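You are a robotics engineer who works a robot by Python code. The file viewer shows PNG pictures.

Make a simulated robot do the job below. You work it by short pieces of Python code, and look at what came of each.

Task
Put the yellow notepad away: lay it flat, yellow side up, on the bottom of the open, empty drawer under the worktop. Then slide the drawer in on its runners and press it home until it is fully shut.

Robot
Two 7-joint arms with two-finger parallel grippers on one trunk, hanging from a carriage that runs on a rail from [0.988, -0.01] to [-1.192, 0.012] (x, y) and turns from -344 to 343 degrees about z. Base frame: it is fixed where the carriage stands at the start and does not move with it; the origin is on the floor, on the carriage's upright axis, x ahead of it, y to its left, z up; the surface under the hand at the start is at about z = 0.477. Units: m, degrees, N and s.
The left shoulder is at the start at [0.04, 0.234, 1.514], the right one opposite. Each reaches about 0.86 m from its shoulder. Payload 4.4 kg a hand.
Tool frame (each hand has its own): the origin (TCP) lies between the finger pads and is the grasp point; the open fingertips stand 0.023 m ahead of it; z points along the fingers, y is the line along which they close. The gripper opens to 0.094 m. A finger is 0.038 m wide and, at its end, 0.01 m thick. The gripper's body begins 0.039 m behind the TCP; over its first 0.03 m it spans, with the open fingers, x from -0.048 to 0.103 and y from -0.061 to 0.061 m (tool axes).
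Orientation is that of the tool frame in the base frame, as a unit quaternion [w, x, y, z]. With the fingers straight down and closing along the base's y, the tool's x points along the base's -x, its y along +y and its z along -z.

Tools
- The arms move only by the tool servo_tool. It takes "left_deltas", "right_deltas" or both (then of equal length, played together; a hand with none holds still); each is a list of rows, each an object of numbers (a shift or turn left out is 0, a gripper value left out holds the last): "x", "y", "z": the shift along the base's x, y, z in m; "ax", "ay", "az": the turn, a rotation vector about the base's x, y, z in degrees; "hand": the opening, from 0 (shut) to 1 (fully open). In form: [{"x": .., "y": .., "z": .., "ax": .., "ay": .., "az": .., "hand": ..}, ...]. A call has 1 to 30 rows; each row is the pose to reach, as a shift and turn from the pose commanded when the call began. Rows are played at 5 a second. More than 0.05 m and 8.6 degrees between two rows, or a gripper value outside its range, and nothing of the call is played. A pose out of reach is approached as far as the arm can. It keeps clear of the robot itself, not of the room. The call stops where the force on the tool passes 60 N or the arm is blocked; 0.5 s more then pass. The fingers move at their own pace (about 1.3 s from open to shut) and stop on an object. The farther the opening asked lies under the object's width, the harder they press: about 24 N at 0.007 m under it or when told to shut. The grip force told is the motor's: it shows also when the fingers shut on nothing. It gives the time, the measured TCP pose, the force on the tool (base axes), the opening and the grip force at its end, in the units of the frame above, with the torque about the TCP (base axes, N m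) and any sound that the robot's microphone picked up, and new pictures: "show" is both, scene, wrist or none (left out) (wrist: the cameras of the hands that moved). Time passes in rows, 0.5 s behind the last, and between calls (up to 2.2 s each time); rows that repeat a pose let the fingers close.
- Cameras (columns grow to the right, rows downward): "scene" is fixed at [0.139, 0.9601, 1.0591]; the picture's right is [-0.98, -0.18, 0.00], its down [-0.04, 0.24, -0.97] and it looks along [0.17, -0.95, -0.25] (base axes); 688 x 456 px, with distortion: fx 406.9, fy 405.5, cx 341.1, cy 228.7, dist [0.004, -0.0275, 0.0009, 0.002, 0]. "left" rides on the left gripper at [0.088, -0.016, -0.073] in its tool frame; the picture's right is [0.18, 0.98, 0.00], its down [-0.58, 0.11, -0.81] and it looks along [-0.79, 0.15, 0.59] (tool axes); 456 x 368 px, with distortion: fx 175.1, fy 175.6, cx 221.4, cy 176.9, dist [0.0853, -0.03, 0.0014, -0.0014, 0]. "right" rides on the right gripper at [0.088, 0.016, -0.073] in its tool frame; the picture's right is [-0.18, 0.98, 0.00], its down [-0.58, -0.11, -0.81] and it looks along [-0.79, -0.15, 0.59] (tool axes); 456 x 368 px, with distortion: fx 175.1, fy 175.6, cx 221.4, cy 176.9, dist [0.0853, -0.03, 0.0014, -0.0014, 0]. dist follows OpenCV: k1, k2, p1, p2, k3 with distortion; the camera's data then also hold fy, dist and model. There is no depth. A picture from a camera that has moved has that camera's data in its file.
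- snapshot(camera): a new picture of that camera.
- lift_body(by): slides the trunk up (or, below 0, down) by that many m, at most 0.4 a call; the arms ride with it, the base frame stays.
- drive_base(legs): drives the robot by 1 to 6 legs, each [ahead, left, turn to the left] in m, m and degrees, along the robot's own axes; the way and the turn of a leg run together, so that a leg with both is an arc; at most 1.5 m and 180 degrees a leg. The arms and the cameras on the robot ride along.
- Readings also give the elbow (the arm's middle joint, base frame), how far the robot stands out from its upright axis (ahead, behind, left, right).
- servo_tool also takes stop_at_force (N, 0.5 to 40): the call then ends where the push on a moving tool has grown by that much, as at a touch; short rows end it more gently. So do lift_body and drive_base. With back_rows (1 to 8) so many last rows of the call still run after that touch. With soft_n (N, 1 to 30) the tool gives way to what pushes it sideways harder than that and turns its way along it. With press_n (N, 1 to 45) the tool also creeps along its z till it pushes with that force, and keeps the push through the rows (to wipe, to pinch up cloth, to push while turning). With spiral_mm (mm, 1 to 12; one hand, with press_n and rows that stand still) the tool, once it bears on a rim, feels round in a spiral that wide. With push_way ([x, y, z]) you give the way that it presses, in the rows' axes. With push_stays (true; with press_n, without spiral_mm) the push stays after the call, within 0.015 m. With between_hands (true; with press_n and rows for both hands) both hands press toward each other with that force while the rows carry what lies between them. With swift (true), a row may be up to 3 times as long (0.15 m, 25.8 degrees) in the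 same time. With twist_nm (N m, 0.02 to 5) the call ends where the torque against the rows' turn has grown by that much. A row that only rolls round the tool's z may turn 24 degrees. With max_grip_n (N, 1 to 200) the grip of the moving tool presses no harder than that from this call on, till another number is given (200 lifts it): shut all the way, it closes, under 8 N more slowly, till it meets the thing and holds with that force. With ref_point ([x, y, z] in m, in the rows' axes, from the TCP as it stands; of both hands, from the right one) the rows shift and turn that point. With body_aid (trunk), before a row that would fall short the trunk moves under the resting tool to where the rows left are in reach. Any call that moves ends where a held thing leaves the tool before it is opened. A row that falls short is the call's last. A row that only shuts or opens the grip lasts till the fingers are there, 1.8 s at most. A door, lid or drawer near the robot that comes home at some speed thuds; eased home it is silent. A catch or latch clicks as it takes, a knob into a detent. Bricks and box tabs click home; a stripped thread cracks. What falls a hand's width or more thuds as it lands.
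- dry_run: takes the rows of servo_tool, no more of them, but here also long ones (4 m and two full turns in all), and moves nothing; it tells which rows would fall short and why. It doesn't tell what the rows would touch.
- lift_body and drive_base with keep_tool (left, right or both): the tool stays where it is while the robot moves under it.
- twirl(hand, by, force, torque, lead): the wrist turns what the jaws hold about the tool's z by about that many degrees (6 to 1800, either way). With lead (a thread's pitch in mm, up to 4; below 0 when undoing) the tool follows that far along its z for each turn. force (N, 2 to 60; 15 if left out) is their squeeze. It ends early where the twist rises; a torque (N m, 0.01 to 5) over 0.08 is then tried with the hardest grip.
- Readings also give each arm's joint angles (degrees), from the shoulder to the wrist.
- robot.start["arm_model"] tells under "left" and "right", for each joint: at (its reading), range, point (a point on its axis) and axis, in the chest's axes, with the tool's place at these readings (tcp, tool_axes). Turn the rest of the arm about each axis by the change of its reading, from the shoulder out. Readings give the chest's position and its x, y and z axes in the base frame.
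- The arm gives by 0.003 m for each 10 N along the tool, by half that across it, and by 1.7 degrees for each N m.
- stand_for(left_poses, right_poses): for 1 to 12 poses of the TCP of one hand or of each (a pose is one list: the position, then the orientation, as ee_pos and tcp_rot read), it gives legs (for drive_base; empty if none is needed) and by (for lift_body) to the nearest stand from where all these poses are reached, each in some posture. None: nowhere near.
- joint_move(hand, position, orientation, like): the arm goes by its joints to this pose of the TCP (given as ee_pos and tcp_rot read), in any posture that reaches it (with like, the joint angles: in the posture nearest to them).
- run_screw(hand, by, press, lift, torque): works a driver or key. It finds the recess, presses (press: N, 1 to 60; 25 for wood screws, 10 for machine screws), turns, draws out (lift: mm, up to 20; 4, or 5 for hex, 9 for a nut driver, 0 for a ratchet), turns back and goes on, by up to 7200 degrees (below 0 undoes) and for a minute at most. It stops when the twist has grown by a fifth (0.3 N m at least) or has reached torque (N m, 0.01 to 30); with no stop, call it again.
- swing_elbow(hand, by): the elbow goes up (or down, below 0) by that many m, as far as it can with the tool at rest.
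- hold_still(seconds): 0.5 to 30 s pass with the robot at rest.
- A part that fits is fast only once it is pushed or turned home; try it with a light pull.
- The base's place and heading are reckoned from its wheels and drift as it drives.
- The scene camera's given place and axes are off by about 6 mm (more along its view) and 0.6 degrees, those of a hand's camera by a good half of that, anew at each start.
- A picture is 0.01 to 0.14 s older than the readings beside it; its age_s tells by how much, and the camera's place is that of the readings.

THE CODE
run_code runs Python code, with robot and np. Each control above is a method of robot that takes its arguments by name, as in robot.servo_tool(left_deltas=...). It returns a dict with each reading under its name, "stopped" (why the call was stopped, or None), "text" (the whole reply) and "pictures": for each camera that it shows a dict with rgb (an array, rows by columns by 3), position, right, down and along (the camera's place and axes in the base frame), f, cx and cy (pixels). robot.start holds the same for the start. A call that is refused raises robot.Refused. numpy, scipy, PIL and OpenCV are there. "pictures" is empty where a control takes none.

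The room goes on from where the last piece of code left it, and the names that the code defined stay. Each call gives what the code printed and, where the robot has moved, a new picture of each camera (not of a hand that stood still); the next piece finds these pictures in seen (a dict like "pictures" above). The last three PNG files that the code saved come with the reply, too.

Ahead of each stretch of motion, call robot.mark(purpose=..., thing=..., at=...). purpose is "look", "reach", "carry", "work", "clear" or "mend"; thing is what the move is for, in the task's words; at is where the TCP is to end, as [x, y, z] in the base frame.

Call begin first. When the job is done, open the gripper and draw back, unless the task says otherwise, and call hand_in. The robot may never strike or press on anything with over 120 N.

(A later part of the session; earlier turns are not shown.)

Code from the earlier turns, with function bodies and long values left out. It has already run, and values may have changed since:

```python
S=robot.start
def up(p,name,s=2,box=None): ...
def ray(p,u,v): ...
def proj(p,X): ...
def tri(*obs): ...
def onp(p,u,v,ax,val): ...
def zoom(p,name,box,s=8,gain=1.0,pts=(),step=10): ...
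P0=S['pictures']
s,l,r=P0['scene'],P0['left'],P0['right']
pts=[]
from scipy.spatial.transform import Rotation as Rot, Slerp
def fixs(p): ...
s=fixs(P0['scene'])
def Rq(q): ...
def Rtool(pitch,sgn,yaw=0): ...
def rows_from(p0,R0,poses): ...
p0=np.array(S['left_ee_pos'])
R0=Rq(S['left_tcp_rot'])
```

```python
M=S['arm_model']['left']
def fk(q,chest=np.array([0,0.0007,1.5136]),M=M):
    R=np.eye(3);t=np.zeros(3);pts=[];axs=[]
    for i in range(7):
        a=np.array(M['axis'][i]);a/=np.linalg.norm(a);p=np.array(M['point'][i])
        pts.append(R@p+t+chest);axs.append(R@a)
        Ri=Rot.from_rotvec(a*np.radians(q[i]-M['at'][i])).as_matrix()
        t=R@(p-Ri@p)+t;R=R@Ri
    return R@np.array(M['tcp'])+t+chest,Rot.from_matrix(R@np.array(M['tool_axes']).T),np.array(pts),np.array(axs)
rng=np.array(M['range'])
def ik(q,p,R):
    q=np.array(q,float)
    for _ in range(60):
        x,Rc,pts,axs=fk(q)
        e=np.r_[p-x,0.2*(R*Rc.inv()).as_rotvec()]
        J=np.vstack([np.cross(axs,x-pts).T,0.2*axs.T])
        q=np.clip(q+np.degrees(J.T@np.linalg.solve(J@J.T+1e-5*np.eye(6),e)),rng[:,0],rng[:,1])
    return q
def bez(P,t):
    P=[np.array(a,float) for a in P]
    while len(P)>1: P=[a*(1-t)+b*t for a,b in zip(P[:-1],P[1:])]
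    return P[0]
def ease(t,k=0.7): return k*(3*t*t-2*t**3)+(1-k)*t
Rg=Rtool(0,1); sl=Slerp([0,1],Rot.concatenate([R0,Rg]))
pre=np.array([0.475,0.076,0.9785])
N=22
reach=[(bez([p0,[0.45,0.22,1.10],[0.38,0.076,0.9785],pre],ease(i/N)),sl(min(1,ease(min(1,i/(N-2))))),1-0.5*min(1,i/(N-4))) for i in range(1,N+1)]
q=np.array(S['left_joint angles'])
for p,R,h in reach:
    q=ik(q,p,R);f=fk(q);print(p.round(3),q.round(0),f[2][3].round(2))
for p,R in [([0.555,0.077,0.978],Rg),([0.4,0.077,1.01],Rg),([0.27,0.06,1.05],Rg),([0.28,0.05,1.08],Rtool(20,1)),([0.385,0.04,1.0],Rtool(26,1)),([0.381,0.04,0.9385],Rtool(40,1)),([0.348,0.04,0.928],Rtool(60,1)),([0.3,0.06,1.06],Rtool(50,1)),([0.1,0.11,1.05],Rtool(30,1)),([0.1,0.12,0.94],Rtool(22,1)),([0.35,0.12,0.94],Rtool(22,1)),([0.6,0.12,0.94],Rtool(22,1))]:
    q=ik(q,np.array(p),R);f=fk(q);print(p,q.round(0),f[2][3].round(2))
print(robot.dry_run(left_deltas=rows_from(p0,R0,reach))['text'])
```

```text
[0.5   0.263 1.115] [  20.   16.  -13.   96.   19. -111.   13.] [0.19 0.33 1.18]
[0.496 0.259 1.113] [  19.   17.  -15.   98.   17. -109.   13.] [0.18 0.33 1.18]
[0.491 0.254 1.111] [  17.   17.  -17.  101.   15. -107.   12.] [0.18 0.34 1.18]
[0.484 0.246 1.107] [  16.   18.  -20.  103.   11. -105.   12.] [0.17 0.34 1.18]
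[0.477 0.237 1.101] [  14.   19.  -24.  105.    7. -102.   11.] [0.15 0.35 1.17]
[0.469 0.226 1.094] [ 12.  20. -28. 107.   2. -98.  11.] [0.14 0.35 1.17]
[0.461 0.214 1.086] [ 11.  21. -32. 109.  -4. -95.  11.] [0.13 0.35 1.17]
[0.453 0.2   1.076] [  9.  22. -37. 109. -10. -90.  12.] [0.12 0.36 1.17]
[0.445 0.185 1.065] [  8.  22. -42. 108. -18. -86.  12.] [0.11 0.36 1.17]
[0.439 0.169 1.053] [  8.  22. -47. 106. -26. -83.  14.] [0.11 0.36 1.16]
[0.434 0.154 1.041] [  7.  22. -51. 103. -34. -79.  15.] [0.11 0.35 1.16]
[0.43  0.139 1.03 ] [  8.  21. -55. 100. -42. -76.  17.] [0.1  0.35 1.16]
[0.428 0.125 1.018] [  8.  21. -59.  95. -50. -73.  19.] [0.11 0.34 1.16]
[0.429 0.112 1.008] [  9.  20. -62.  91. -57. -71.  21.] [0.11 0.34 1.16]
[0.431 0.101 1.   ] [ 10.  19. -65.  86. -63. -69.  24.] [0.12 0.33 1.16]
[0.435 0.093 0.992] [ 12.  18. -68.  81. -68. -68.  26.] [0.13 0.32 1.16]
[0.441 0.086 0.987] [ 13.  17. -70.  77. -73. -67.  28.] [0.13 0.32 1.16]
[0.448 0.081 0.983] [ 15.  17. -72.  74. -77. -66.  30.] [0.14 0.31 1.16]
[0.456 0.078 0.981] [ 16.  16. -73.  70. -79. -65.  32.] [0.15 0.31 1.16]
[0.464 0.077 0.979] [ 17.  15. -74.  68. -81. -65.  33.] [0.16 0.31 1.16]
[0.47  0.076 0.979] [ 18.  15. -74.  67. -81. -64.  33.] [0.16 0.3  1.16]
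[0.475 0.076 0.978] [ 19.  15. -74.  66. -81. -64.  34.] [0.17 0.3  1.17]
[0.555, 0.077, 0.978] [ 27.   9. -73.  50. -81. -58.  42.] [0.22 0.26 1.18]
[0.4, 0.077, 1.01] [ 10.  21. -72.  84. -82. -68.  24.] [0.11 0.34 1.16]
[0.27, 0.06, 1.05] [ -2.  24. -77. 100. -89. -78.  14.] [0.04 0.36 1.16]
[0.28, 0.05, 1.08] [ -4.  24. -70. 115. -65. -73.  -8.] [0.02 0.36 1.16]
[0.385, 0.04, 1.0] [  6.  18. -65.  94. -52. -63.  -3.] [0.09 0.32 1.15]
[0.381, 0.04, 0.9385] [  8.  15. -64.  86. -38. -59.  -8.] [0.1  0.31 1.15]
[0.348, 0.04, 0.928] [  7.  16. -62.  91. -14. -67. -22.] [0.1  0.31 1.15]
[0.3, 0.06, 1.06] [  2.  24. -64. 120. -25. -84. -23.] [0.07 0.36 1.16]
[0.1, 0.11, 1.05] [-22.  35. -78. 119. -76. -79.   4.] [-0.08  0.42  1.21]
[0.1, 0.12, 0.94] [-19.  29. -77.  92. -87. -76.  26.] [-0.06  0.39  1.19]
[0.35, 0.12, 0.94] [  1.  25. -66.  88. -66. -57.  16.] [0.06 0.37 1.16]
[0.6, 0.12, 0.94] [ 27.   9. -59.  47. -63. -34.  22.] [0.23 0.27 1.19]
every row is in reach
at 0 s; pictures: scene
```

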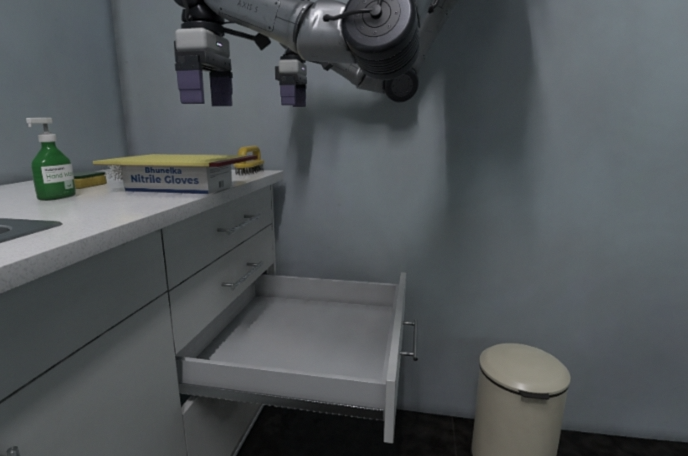

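```python
cmd=[p0.copy(),R0]
def brief(d):
    for k in ('stopped','time_s','left_ee_pos','left_tcp_rot','left_force','left_torque','left_grip_width','left_gripper_force','left_joint angles','left_elbow','chest position','right_ee_pos'):
        print(k,d.get(k))
    for k in d:
        if 'sound' in k or 'mean' in k or 'heard' in k: print(k,d[k])
def go(poses,**kw):
    global last
    last=robot.servo_tool(left_deltas=rows_from(cmd[0],cmd[1],poses),**kw)
    if last['stopped']:
        cmd[0]=np.array(last['left_ee_pos']);cmd[1]=Rq(last['left_tcp_rot'])
    else:
        cmd[0]=np.array(poses[-1][0],float);cmd[1]=poses[-1][1]
    print(last['text']);return last
robot.mark(purpose='reach',thing='yellow notepad',at=[0.555,0.076,0.9785])
d=go(reach)
```

```text
time_s: 4.9
left_ee_pos: [0.4746, 0.0768, 0.9776]
left_tcp_rot: [0.498, 0.499, 0.502, 0.501]
left_force: [-0.3, 0.1, 0.2]
left_torque: [0.02, -0.03, 0.0]
left_grip_width: 0.0468
left_gripper_force: 0.0
left_joint angles: [17.8, 14.5, -72.4, 66.1, -81.8, -63.5, 33.6]
left_elbow: [0.163, 0.298, 1.1651]
right_ee_pos: [0.4822, -0.186, 1.1331]
right_tcp_rot: [0.0, 0.0, 1.0, -0.001]
right_force: [-0.2, 0.2, 0.0]
right_torque: [-0.01, -0.02, -0.01]
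right_grip_width: 0.0942
right_gripper_force: 0.0
right_joint angles: [21.4, 13.8, -22.0, 101.0, 22.2, -115.1, 26.4]
right_elbow: [0.2006, -0.3128, 1.1832]
left joints allow a turn about the tool's z of: [210.0, -130.0]
trunk travel left (down, up): [-0.651, 0.119]
robot x, y, heading: [-0.0009, -0.0015, 0.1]
stands out: [0.534, 0.094, 0.38, 0.383]
chest position: [-0.0002, 0.0007, 1.5136]
chest axes: [[1.0, 0.0, -0.0001], [0.0, 1.0, 0.0], [0.0001, 0.0, 1.0]]
at 5 s; pictures: scene, left
```

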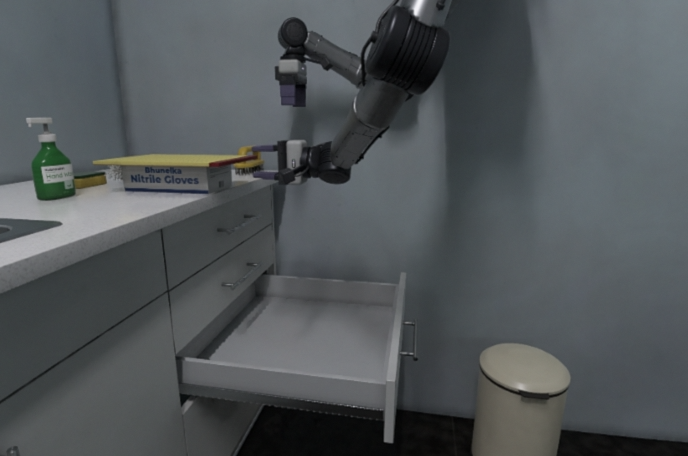

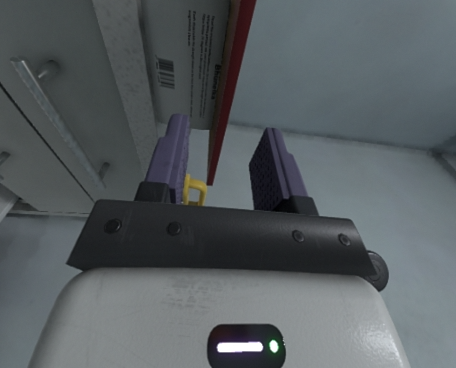

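```python
P1=dict(seen); l1=P1['left']; s1=fixs(P1['scene'])
pts=[[0.534,y,z] for y in (-0.027,0.03,0.076,0.12) for z in (0.975,0.982)]+[[0.587,0.0235,0.91],[0.587,0.0235,0.975]]
zoom(l1,'a.png',(120,0,320,215),5,1.6,pts)
c=np.array(d['left_ee_pos'])
zoom(s1,'b.png',(190,125,330,205),10,1.6,pts+[c+[0.023,.019,dz] for dz in (-.0334,-.0234,.0234,.0334)])
print(l1['position'])
```

```text
[0.4009 0.1639 0.9618]
at 5 s; pictures: a.png, b.png
```

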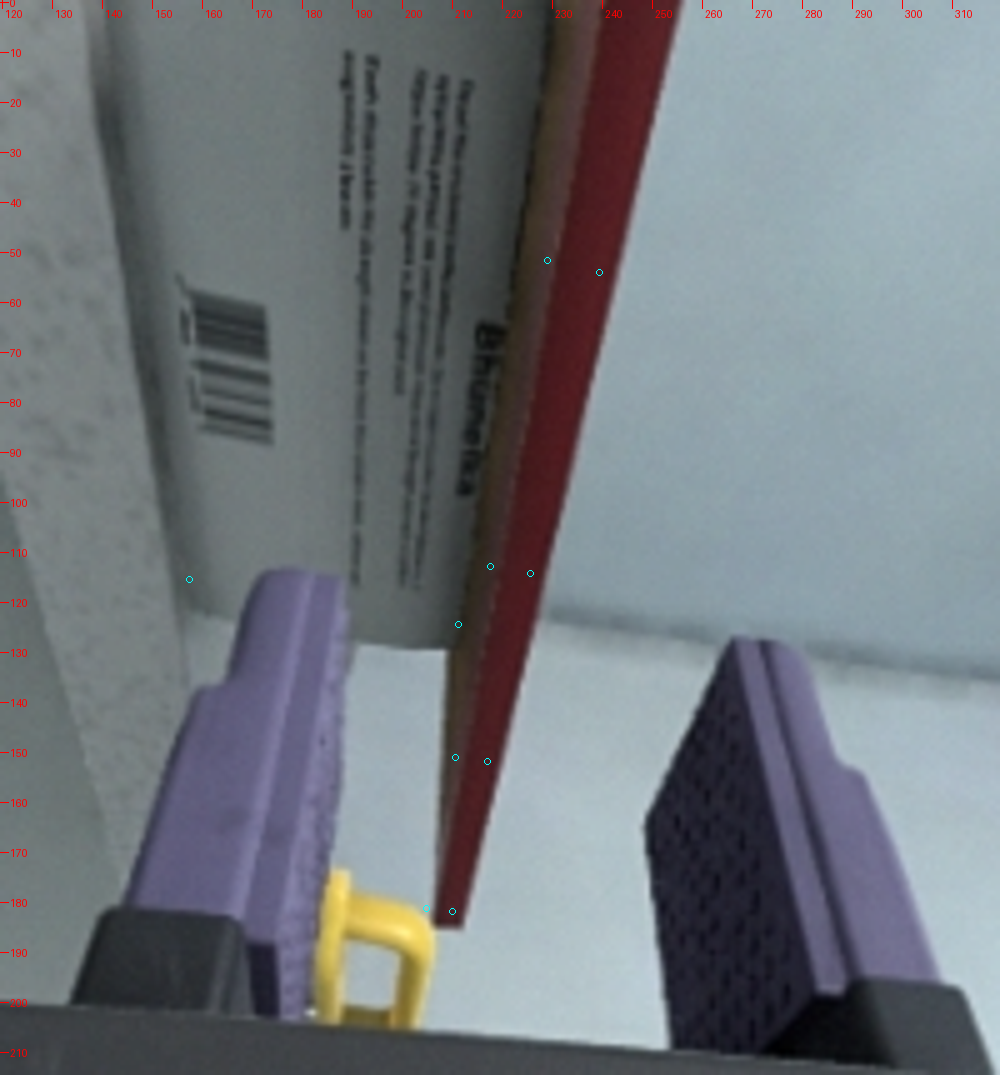

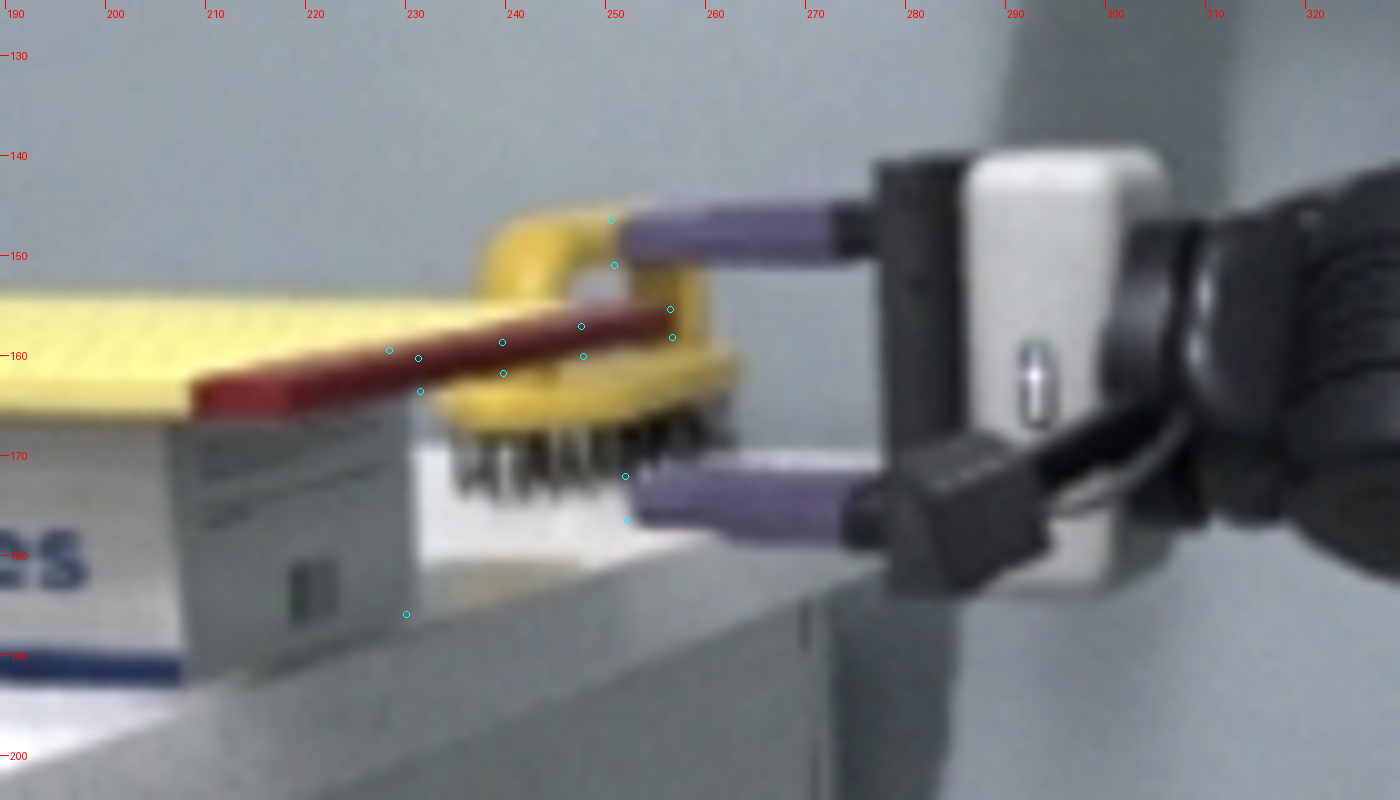

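```python
print(tri((s1,231,164),(l1,209,129.3)),onp(l1,209,129.3,1,0.018),onp(l1,212,185,1,-0.029),tri((l1,212,185),(r,358.7,81),(s1,257,155.5)))
g=np.array([0.555,0.0755,0.980])
a=cmd[0].copy()
poses=[(a+(g-a)*ease(i/7),Rg,0.5-0.15*i/7) for i in range(1,8)]+[(g,Rg,0.0)]
d=go(poses)
```

```text
(array([0.5803, 0.0224, 0.9685]), [0.0043, 0.0043]) [0.5837 0.018  0.9729] [ 0.5305 -0.029   0.9851] (array([ 0.532 , -0.0285,  0.9835]), [0.0022, 0.0001, 0.0022])
time_s: 7.4
left_ee_pos: [0.554, 0.075, 0.979]
left_tcp_rot: [0.501, 0.501, 0.5, 0.499]
left_force: [-0.3, -0.2, -0.5]
left_torque: [-0.04, -0.06, 0.01]
left_grip_width: 0.0078
left_gripper_force: 23.7
left_joint angles: [26.4, 8.6, -72.7, 50.8, -81.1, -57.7, 41.2]
left_elbow: [0.2166, 0.2644, 1.1795]
right_ee_pos: [0.4824, -0.1861, 1.1332]
right_tcp_rot: [0.0, 0.0, 1.0, -0.001]
right_force: [0.1, -0.3, 0.2]
right_torque: [0.02, -0.01, -0.01]
right_grip_width: 0.0942
right_gripper_force: 0.1
right_joint angles: [21.4, 13.8, -22.0, 101.0, 22.2, -115.1, 26.4]
right_elbow: [0.2006, -0.3128, 1.1832]
left joints allow a turn about the tool's z of: [220.0, -130.0]
trunk travel left (down, up): [-0.651, 0.119]
robot x, y, heading: [-0.0009, -0.0015, 0.1]
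stands out: [0.578, 0.094, 0.342, 0.383]
chest position: [-0.0001, 0.0007, 1.5139]
chest axes: [[1.0, 0.0, 0.0], [0.0, 1.0, 0.0], [0.0, 0.0, 1.0]]
at 7 s; pictures: scene, left
```

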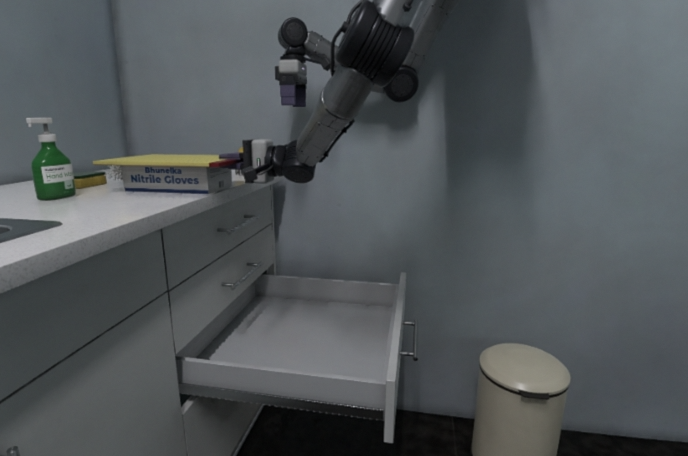

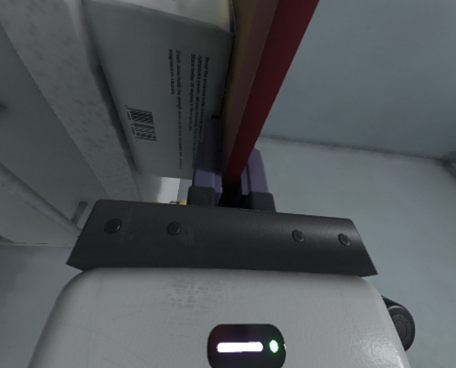

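```python
P2=dict(seen)
robot.mark(purpose='carry',thing='yellow notepad',at=[0.385,0.035,0.60])
a=cmd[0].copy(); b=np.array([0.535,0.074,1.04])
poses=[(bez([a,a+[0,0,0.045],b],ease(i/7)),Rg,0.0) for i in range(1,8)]
d=go(poses)
zoom(fixs(robot.snapshot(camera='scene')['pictures']['scene']),'a.png',(70,100,330,205),6,1.6)
```

```text
time_s: 10.2
left_ee_pos: [0.5354, 0.073, 1.0412]
left_tcp_rot: [0.501, 0.5, 0.499, 0.5]
left_force: [-0.1, 0.1, -4.0]
left_torque: [0.02, 0.48, -0.01]
left_grip_width: 0.0078
left_gripper_force: 24.1
left_joint angles: [23.1, 16.0, -68.6, 72.9, -74.3, -58.1, 24.4]
left_elbow: [0.1944, 0.3103, 1.1809]
right_ee_pos: [0.482, -0.1861, 1.1331]
right_tcp_rot: [0.0, 0.0, 1.0, -0.001]
right_force: [-0.2, 0.2, -0.3]
right_torque: [-0.01, 0.02, -0.02]
right_grip_width: 0.0942
right_gripper_force: 0.0
right_joint angles: [21.4, 13.8, -22.0, 101.0, 22.2, -115.1, 26.4]
right_elbow: [0.2006, -0.3128, 1.1832]
left joints allow a turn about the tool's z of: [230.0, -150.0]
trunk travel left (down, up): [-0.651, 0.119]
robot x, y, heading: [-0.0009, -0.0015, 0.1]
stands out: [0.559, 0.094, 0.391, 0.383]
chest position: [-0.0003, 0.0007, 1.5139]
chest axes: [[1.0, 0.0, -0.0003], [0.0, 1.0, 0.0], [0.0003, 0.0, 1.0]]
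at 10 s; pictures: scene, left, a.png
```

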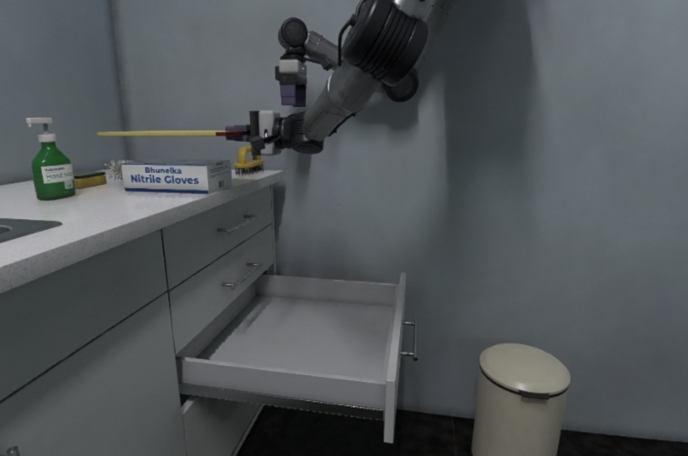

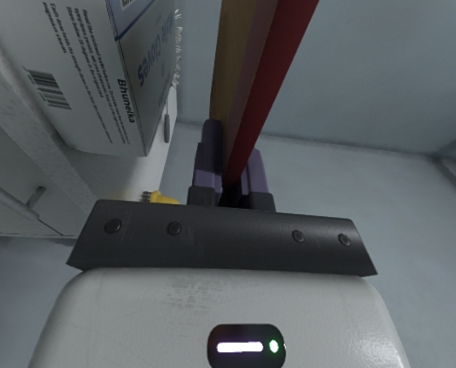

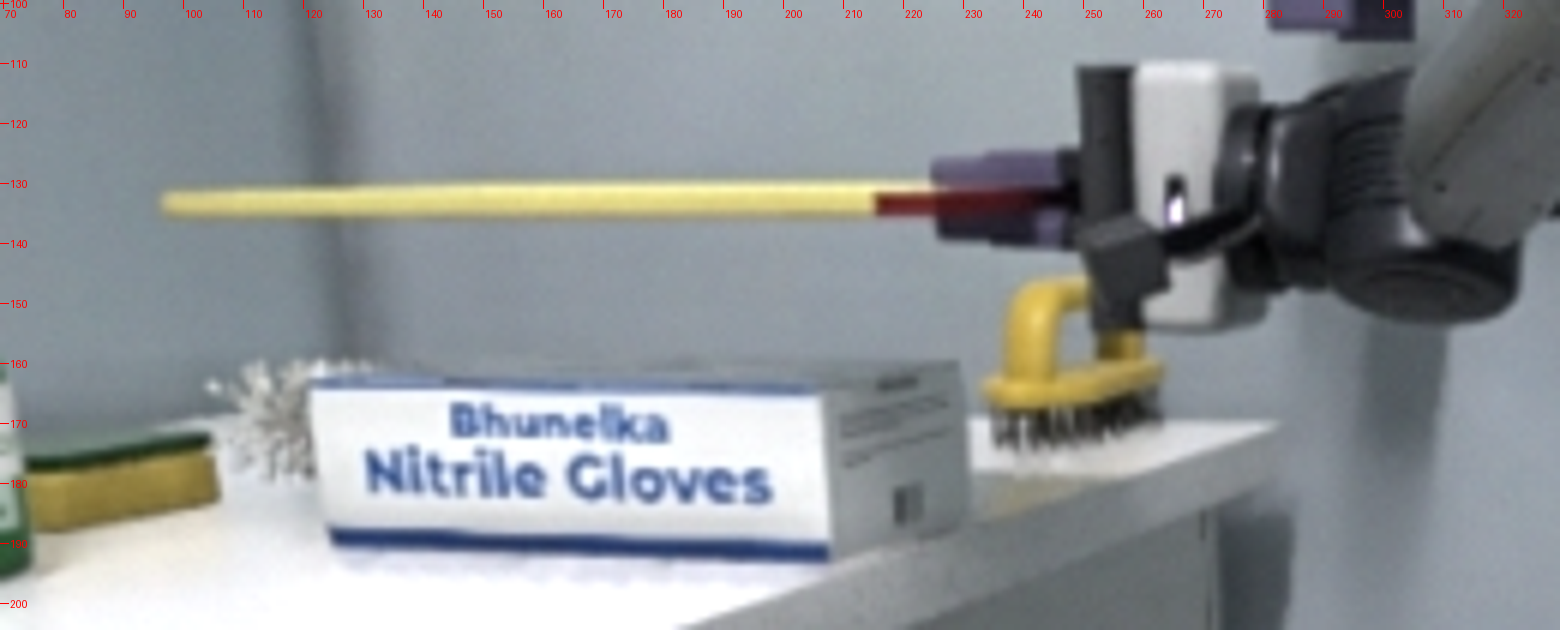

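```python
a=cmd[0].copy(); b=np.array([0.28,0.04,1.09]); N=16
poses=[]
for i in range(1,N+1):
    t=ease(i/N); pit=21*ease(max(0,(i-4)/(N-4)))
    p=bez([a,[0.47,0.07,1.085],b],t); poses.append((p,Rtool(pit,1),0.0))
far=np.array([p+R.apply([0,0,0.28]) for p,R,_ in poses]); print(far.round(3))
ok=robot.dry_run(left_deltas=rows_from(cmd[0],cmd[1],poses))['text']; print(ok)
assert 'every row' in ok and all((far[:,0]<0.57)|(far[:,2]>0.995))
d=go(poses)
if not d['stopped'] and d['left_ee_pos'][0]<0.285 and d['left_grip_width']>0.005:
    d=robot.lift_body(by=-0.4); print(d['text'])
```

```text
[[0.811 0.074 1.042]
 [0.806 0.073 1.046]
 [0.797 0.073 1.05 ]
 [0.787 0.072 1.055]
 [0.773 0.07  1.056]
 [0.757 0.068 1.055]
 [0.739 0.066 1.052]
 [0.717 0.064 1.046]
 [0.694 0.06  1.039]
 [0.668 0.057 1.031]
 [0.642 0.054 1.023]
 [0.616 0.05  1.014]
 [0.592 0.047 1.006]
 [0.57  0.044 0.999]
 [0.553 0.042 0.993]
 [0.541 0.04  0.99 ]]
every row is in reach
time_s: 13.9
left_ee_pos: [0.2802, 0.0406, 1.0904]
left_tcp_rot: [0.4, 0.582, 0.583, 0.402]
left_force: [-0.8, 0.7, -3.0]
left_torque: [-0.01, 0.46, 0.05]
left_grip_width: 0.0078
left_gripper_force: 23.9
left_joint angles: [0.4, 23.6, -75.1, 116.4, -61.6, -79.1, -8.3]
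left_elbow: [0.0493, 0.3594, 1.1587]
right_ee_pos: [0.4821, -0.186, 1.1331]
right_tcp_rot: [0.0, 0.0, 1.0, -0.001]
right_force: [-0.2, -0.5, 0.3]
right_torque: [-0.03, 0.03, 0.01]
right_grip_width: 0.0942
right_gripper_force: 0.1
right_joint angles: [21.4, 13.8, -22.0, 101.0, 22.2, -115.1, 26.4]
right_elbow: [0.2006, -0.3128, 1.1832]
left joints allow a turn about the tool's z of: [190.0, -200.0]
trunk travel left (down, up): [-0.651, 0.119]
robot x, y, heading: [-0.0009, -0.0015, 0.1]
stands out: [0.534, 0.094, 0.425, 0.383]
chest position: [-0.0003, 0.0007, 1.5138]
chest axes: [[1.0, 0.0, -0.0002], [0.0, 1.0, 0.0], [0.0002, 0.0, 1.0]]
time_s: 19.4
left_ee_pos: [0.2803, 0.0403, 0.6911]
left_tcp_rot: [0.4, 0.582, 0.583, 0.402]
left_force: [-0.3, -0.4, -4.3]
left_torque: [0.01, 0.45, -0.05]
left_grip_width: 0.0078
left_gripper_force: 24.1
left_joint angles: [0.5, 23.7, -75.2, 116.5, -61.5, -79.2, -8.2]
left_elbow: [0.0513, 0.3562, 0.761]
right_ee_pos: [0.4822, -0.1858, 0.7336]
right_tcp_rot: [0.0, 0.0, 1.0, -0.001]
right_force: [-0.4, -0.2, 0.0]
right_torque: [-0.02, -0.01, -0.01]
right_grip_width: 0.0942
right_gripper_force: 0.0
right_joint angles: [21.4, 13.7, -21.8, 101.0, 22.1, -115.1, 26.2]
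right_elbow: [0.1997, -0.3141, 0.7848]
trunk travel left (down, up): [-0.251, 0.519]
robot x, y, heading: [-0.0009, -0.0015, 0.1]
stands out: [0.535, 0.094, 0.426, 0.382]
chest position: [0.0004, -0.0009, 1.1137]
chest axes: [[1.0, 0.0, -0.0001], [0.0, 1.0, 0.0], [0.0001, 0.0, 1.0]]
at 19 s; pictures: scene, right, left
```

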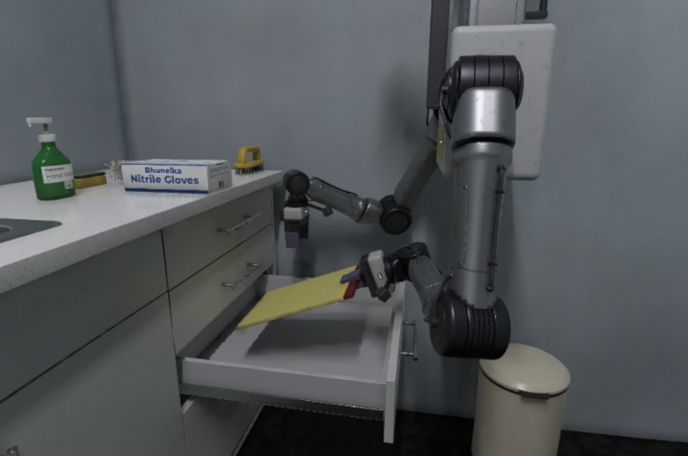

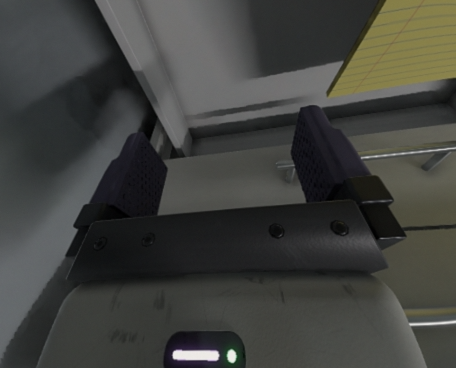

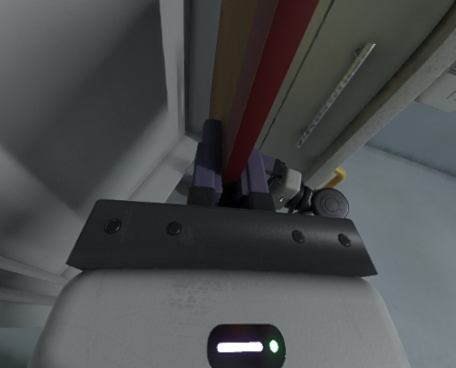

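```python
cmd[0]=cmd[0]+[0,0,-0.4]
P3=dict(seen); s3,l3,r3=fixs(P3['scene']),P3['left'],P3['right']
c=np.array(d['left_ee_pos']);Rc=Rq(d['left_tcp_rot'])
def padpts(c,Rc): return [c+Rc.apply([x,y,z]) for x in (-0.103,0.104) for y in (-.004,.004) for z in (-0.021,0.279)]
pts=padpts(c,Rc)+[[0.668,-0.29,0.477],[0.668,0.22,0.477],[0.668,0,0.477]]
zoom(s3,'a.png',(170,220,470,420),5,1.7,pts)
zoom(r3,'b.png',(130,0,456,190),4,2.2,pts)
zoom(l3,'c.png',(60,0,330,220),4,2.2,pts)
```

```text
at 19 s; pictures: a.png, b.png, c.png
```

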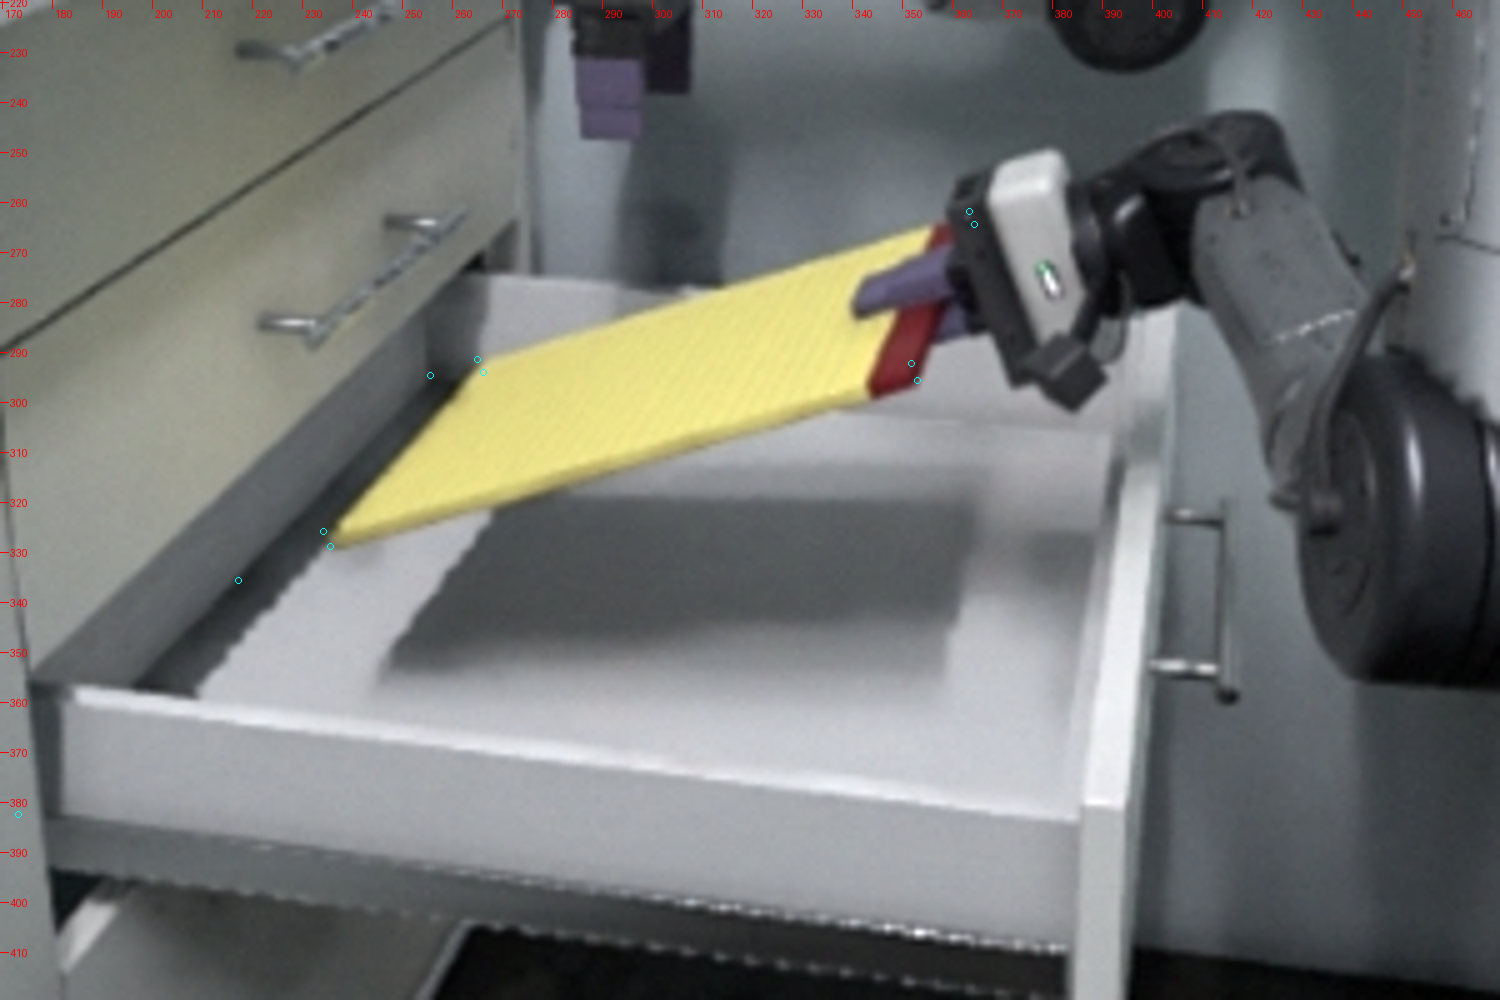

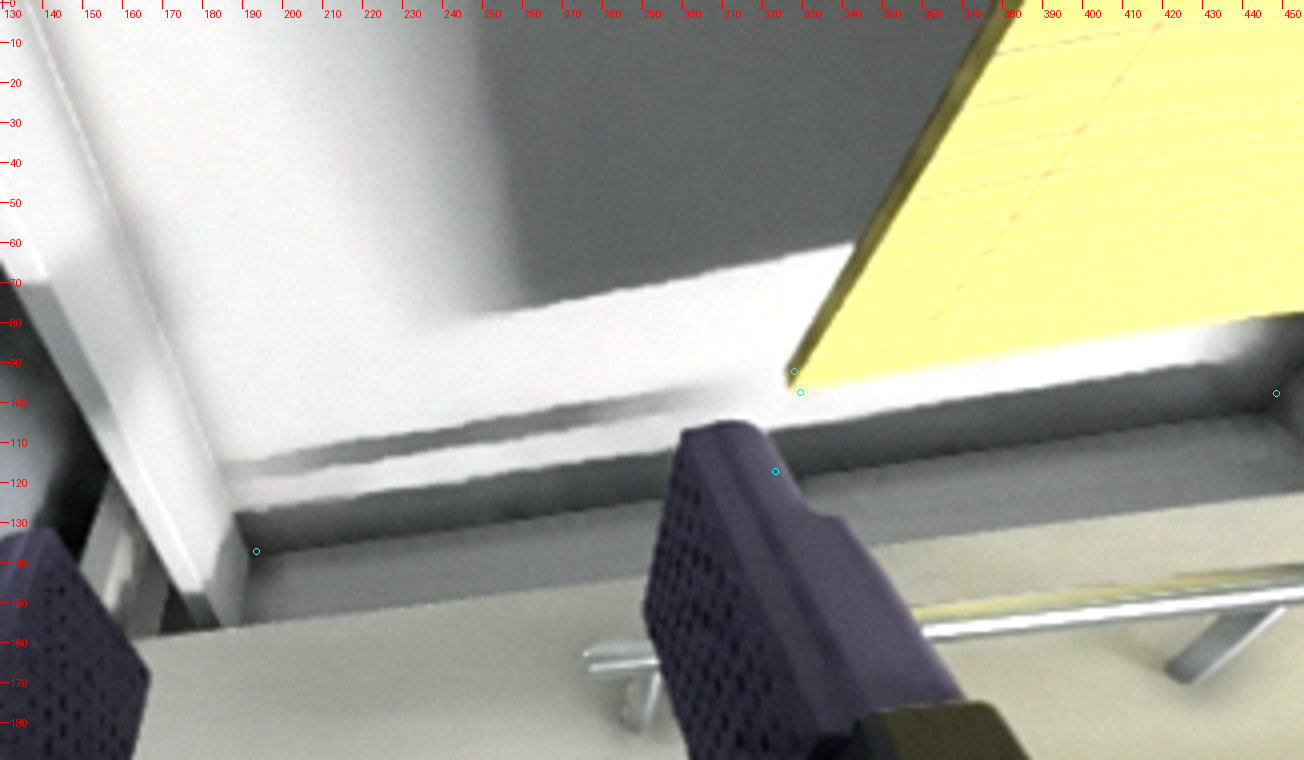

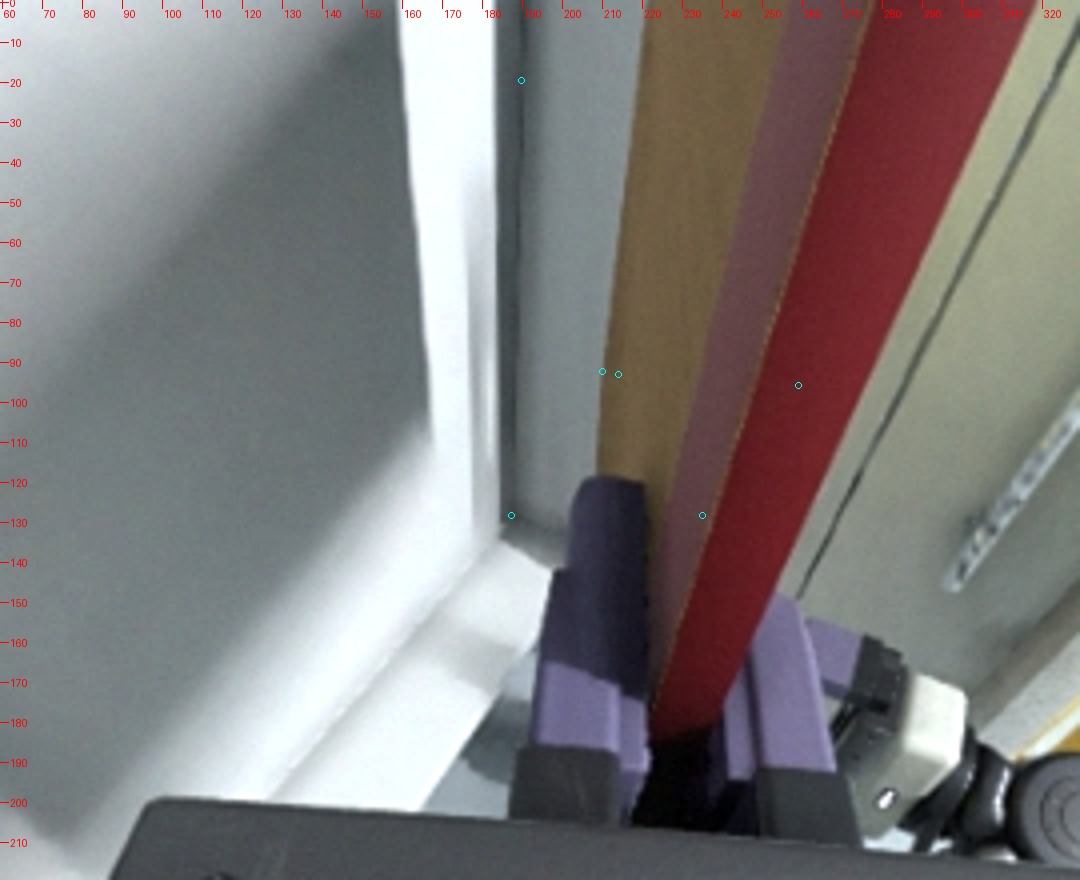

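```python
a=cmd[0].copy(); R24=Rtool(24,1); Y=0.03
b=np.array([0.640,Y,0.4765])-R24.apply([0,-0.0055,0.277]); print(b)
N=12
poses=[(bez([a,[b[0]-0.015,Y+0.002,0.64],b],ease(i/N,0.9)),Rtool(21+3*ease(i/N),1),0.0) for i in range(1,N+1)]
print(np.array([p+R.apply([0,0.004,0.279]) for p,R,_ in poses]).round(3))
ok=robot.dry_run(left_deltas=rows_from(cmd[0],cmd[1],poses))['text']; assert 'every row' in ok,ok
d=go(poses)
```

```text
[0.38918496 0.03       0.59419055]
[[0.547 0.04  0.591]
 [0.557 0.039 0.584]
 [0.57  0.038 0.575]
 [0.585 0.036 0.564]
 [0.6   0.035 0.551]
 [0.614 0.034 0.538]
 [0.625 0.032 0.525]
 [0.634 0.031 0.513]
 [0.64  0.031 0.502]
 [0.643 0.03  0.493]
 [0.645 0.03  0.487]
 [0.646 0.03  0.484]]
time_s: 22.3
left_ee_pos: [0.39, 0.0298, 0.5945]
left_tcp_rot: [0.386, 0.594, 0.591, 0.387]
left_force: [0.0, -0.5, -3.5]
left_torque: [0.01, 0.39, -0.01]
left_grip_width: 0.0078
left_gripper_force: 23.9
left_joint angles: [10.0, 17.1, -70.4, 90.8, -53.6, -64.7, 1.9]
left_elbow: [0.1156, 0.3149, 0.7572]
right_ee_pos: [0.4818, -0.1858, 0.7332]
right_tcp_rot: [0.0, 0.0, 1.0, -0.001]
right_force: [-0.7, 0.3, -0.3]
right_torque: [-0.01, 0.01, 0.0]
right_grip_width: 0.0942
right_gripper_force: 0.1
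right_joint angles: [21.4, 13.7, -21.8, 101.0, 22.1, -115.2, 26.2]
right_elbow: [0.1989, -0.3122, 0.7855]
left joints allow a turn about the tool's z of: [220.0, -190.0]
trunk travel left (down, up): [-0.251, 0.519]
robot x, y, heading: [-0.0009, -0.0015, 0.1]
stands out: [0.534, 0.094, 0.39, 0.382]
chest position: [0.0002, -0.001, 1.1133]
chest axes: [[1.0, 0.0, -0.0002], [0.0, 1.0, -0.0001], [0.0002, 0.0001, 1.0]]
at 22 s; pictures: scene, left
```

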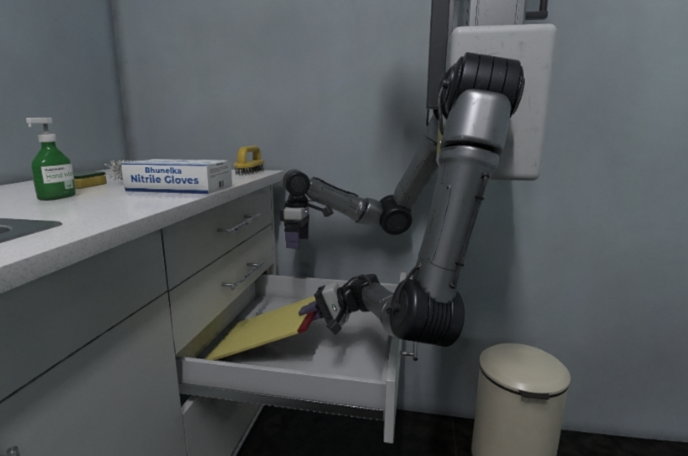

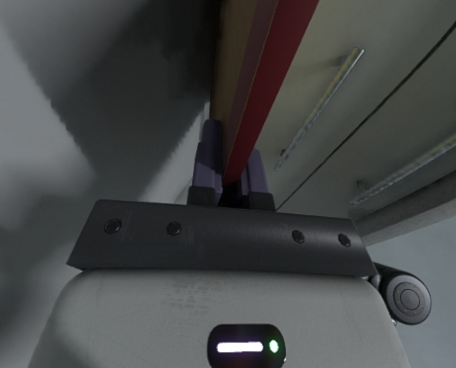

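```python
E=np.array([0.641,Y,0.477]);L=0.298;W=0.085
lay=[];N=12
for i in range(1,N+1):
    t=ease(i/N,0.6); w=0.008+(W-0.008)*min(1,i/10); th=24+14*t; al=np.radians(24+(7.5-24)*t)
    C=E+L*np.array([-np.cos(al),0,np.sin(al)]); R=Rtool(th,1)
    wl=0.008+(W-0.008)*np.clip((i-0.7)/10,0,1)
    lay.append((C-R.apply([0,-wl/2,-0.021]),R,w/0.094))
tip0=lay[-1][0]+lay[-1][1].apply([0,-W/2-0.01,0.023]); print(tip0)
N=10
for i in range(1,N+1):
    t=ease(i/N,0.6); R=Rtool(38+20*ease(min(1,i/8),0.6),1)
    tip=tip0+(np.array([0.310,Y,0.4805])-tip0)*t
    lay.append((tip-R.apply([0,-W/2-0.01,0.023]),R,W/0.094))
def clear(poses,xf=0.17):
    q=np.array(last['left_joint angles']);off=np.array([0,0,0.4])
    edge=np.array([[x,y,0.58] for x in (xf-.01,xf+.01) for y in np.linspace(-.34,.267,60)]+[[x,0.23,0.555] for x in np.linspace(xf,.62,40)])
    for p,R,*h in poses:
        q=ik(q,np.array(p)+off,R);f=fk(q);e,wr=f[2][3]-off,f[2][5]-off
        seg=np.array([e+(wr-e)*t for t in np.linspace(0,1,20)])
        print(np.round(p,3),np.round(h,2),q.round(0),'elbow',e.round(2),'wrist',wr.round(3),'clear %.3f'%np.linalg.norm(seg[:,None]-edge[None],axis=2).min())
clear([(cmd[0],cmd[1],0)]+lay)
print(robot.dry_run(left_deltas=rows_from(cmd[0],cmd[1],lay))['text'])
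```

```text
[0.37406529 0.03       0.48092759]
[0.389 0.03  0.594] [0] [ 10.  17. -70.  91. -53. -65.   2.] elbow [0.11 0.32 0.75] wrist [0.241 0.03  0.66 ] clear 0.101
[0.388 0.03  0.591] [0.17] [ 10.  17. -70.  90. -53. -65.   2.] elbow [0.11 0.32 0.75] wrist [0.241 0.03  0.658] clear 0.099
[0.388 0.03  0.589] [0.25] [ 10.  17. -70.  90. -52. -65.   1.] elbow [0.11 0.32 0.75] wrist [0.242 0.03  0.658] clear 0.100
[0.387 0.03  0.585] [0.33] [ 10.  17. -70.  90. -51. -64.   1.] elbow [0.11 0.31 0.75] wrist [0.242 0.03  0.658] clear 0.100
[0.386 0.03  0.58 ] [0.41] [ 10.  17. -70.  90. -49. -64.   0.] elbow [0.11 0.31 0.75] wrist [0.243 0.03  0.656] clear 0.099
[0.385 0.03  0.574] [0.49] [ 10.  16. -70.  89. -48. -64.  -0.] elbow [0.11 0.31 0.75] wrist [0.244 0.03  0.654] clear 0.098
[0.385 0.03  0.568] [0.58] [ 10.  16. -70.  89. -46. -63.  -1.] elbow [0.11 0.31 0.75] wrist [0.246 0.03  0.651] clear 0.097
[0.385 0.03  0.562] [0.66] [ 10.  16. -70.  88. -45. -63.  -1.] elbow [0.11 0.31 0.75] wrist [0.248 0.03  0.649] clear 0.096
[0.385 0.03  0.555] [0.74] [ 10.  16. -69.  87. -43. -62.  -2.] elbow [0.12 0.31 0.75] wrist [0.251 0.03  0.646] clear 0.096
[0.386 0.03  0.55 ] [0.82] [ 10.  15. -69.  86. -42. -62.  -2.] elbow [0.12 0.31 0.75] wrist [0.254 0.03  0.643] clear 0.096
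[0.387 0.03  0.545] [0.9] [ 11.  15. -69.  85. -40. -61.  -3.] elbow [0.12 0.3  0.75] wrist [0.257 0.03  0.641] clear 0.096
[0.389 0.03  0.541] [0.9] [ 11.  15. -69.  84. -39. -61.  -3.] elbow [0.12 0.3  0.75] wrist [0.26  0.03  0.639] clear 0.096
[0.388 0.03  0.536] [0.9] [ 11.  15. -69.  84. -39. -60.  -3.] elbow [0.12 0.3  0.75] wrist [0.261 0.03  0.636] clear 0.095
[0.386 0.03  0.536] [0.9] [ 11.  15. -69.  84. -37. -61.  -4.] elbow [0.12 0.3  0.75] wrist [0.261 0.03  0.639] clear 0.097
[0.383 0.03  0.535] [0.9] [ 11.  15. -69.  85. -34. -62.  -6.] elbow [0.12 0.3  0.75] wrist [0.262 0.03  0.643] clear 0.101
[0.379 0.03  0.534] [0.9] [ 11.  15. -68.  86. -30. -62.  -9.] elbow [0.12 0.31 0.75] wrist [0.264 0.03  0.648] clear 0.105
[0.374 0.03  0.533] [0.9] [ 11.  15. -68.  87. -26. -63. -11.] elbow [0.12 0.31 0.75] wrist [0.266 0.03  0.653] clear 0.109
[0.369 0.03  0.532] [0.9] [ 11.  16. -68.  88. -22. -65. -13.] elbow [0.12 0.31 0.75] wrist [0.267 0.03  0.658] clear 0.113
[0.363 0.03  0.53 ] [0.9] [ 11.  16. -68.  88. -19. -66. -15.] elbow [0.12 0.31 0.75] wrist [0.268 0.03  0.661] clear 0.116
[0.357 0.03  0.529] [0.9] [ 11.  16. -67.  89. -16. -67. -16.] elbow [0.12 0.31 0.75] wrist [0.268 0.03  0.664] clear 0.118
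[0.351 0.03  0.528] [0.9] [ 11.  16. -67.  90. -15. -68. -17.] elbow [0.12 0.31 0.75] wrist [0.266 0.03  0.665] clear 0.118
[0.346 0.03  0.528] [0.9] [ 10.  16. -68.  90. -15. -68. -16.] elbow [0.12 0.31 0.75] wrist [0.26  0.03  0.665] clear 0.115
[0.342 0.03  0.528] [0.9] [ 10.  16. -68.  90. -16. -68. -16.] elbow [0.12 0.31 0.75] wrist [0.257 0.03  0.665] clear 0.113
every row is in reach
at 22 s; pictures: scene
```

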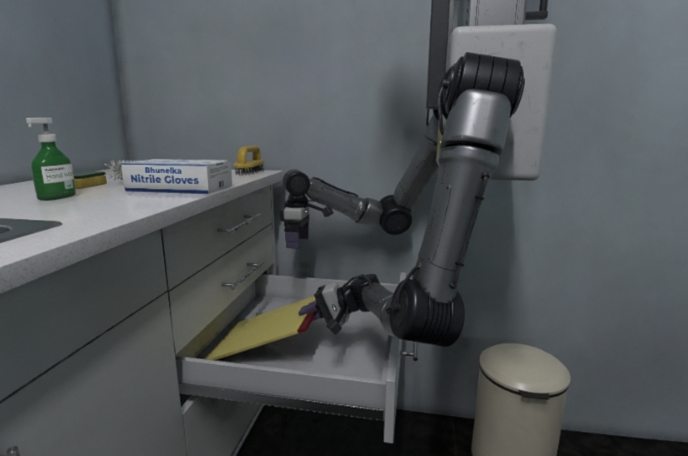

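```python
robot.mark(purpose='carry',thing='yellow notepad',at=[float(v) for v in lay[-1][0]])
d=go(lay)
sn=fixs(robot.snapshot(camera='scene')['pictures']['scene'])
zoom(sn,'a.png',(170,250,430,420),6,1.7,[[x,y,0.485] for x in (0.343,0.641) for y in (Y-.103,Y+.104)])
```

```text
time_s: 27.8
left_ee_pos: [0.3419, 0.0292, 0.5261]
left_tcp_rot: [0.194, 0.681, 0.679, 0.195]
left_force: [0.5, 0.5, -0.5]
left_torque: [0.0, 0.0, 0.02]
left_grip_width: 0.0854
left_gripper_force: 0.1
left_joint angles: [10.1, 16.1, -67.8, 90.3, -15.5, -68.0, -16.2]
left_elbow: [0.1165, 0.3107, 0.7531]
right_ee_pos: [0.482, -0.1854, 0.7331]
right_tcp_rot: [0.0, 0.0, 1.0, -0.001]
right_force: [0.0, 0.4, 0.2]
right_torque: [-0.04, -0.01, -0.01]
right_grip_width: 0.0942
right_gripper_force: 0.1
right_joint angles: [21.4, 13.7, -21.8, 101.0, 22.1, -115.2, 26.2]
right_elbow: [0.1989, -0.3122, 0.7855]
left joints allow a turn about the tool's z of: [220.0, -130.0]
trunk travel left (down, up): [-0.251, 0.519]
robot x, y, heading: [-0.0009, -0.0015, 0.1]
stands out: [0.535, 0.094, 0.386, 0.382]
chest position: [-0.0003, -0.0014, 1.1147]
chest axes: [[1.0, 0.0, 0.0], [0.0, 1.0, 0.0], [0.0, 0.0, 1.0]]
at 28 s; pictures: scene, left, a.png
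```

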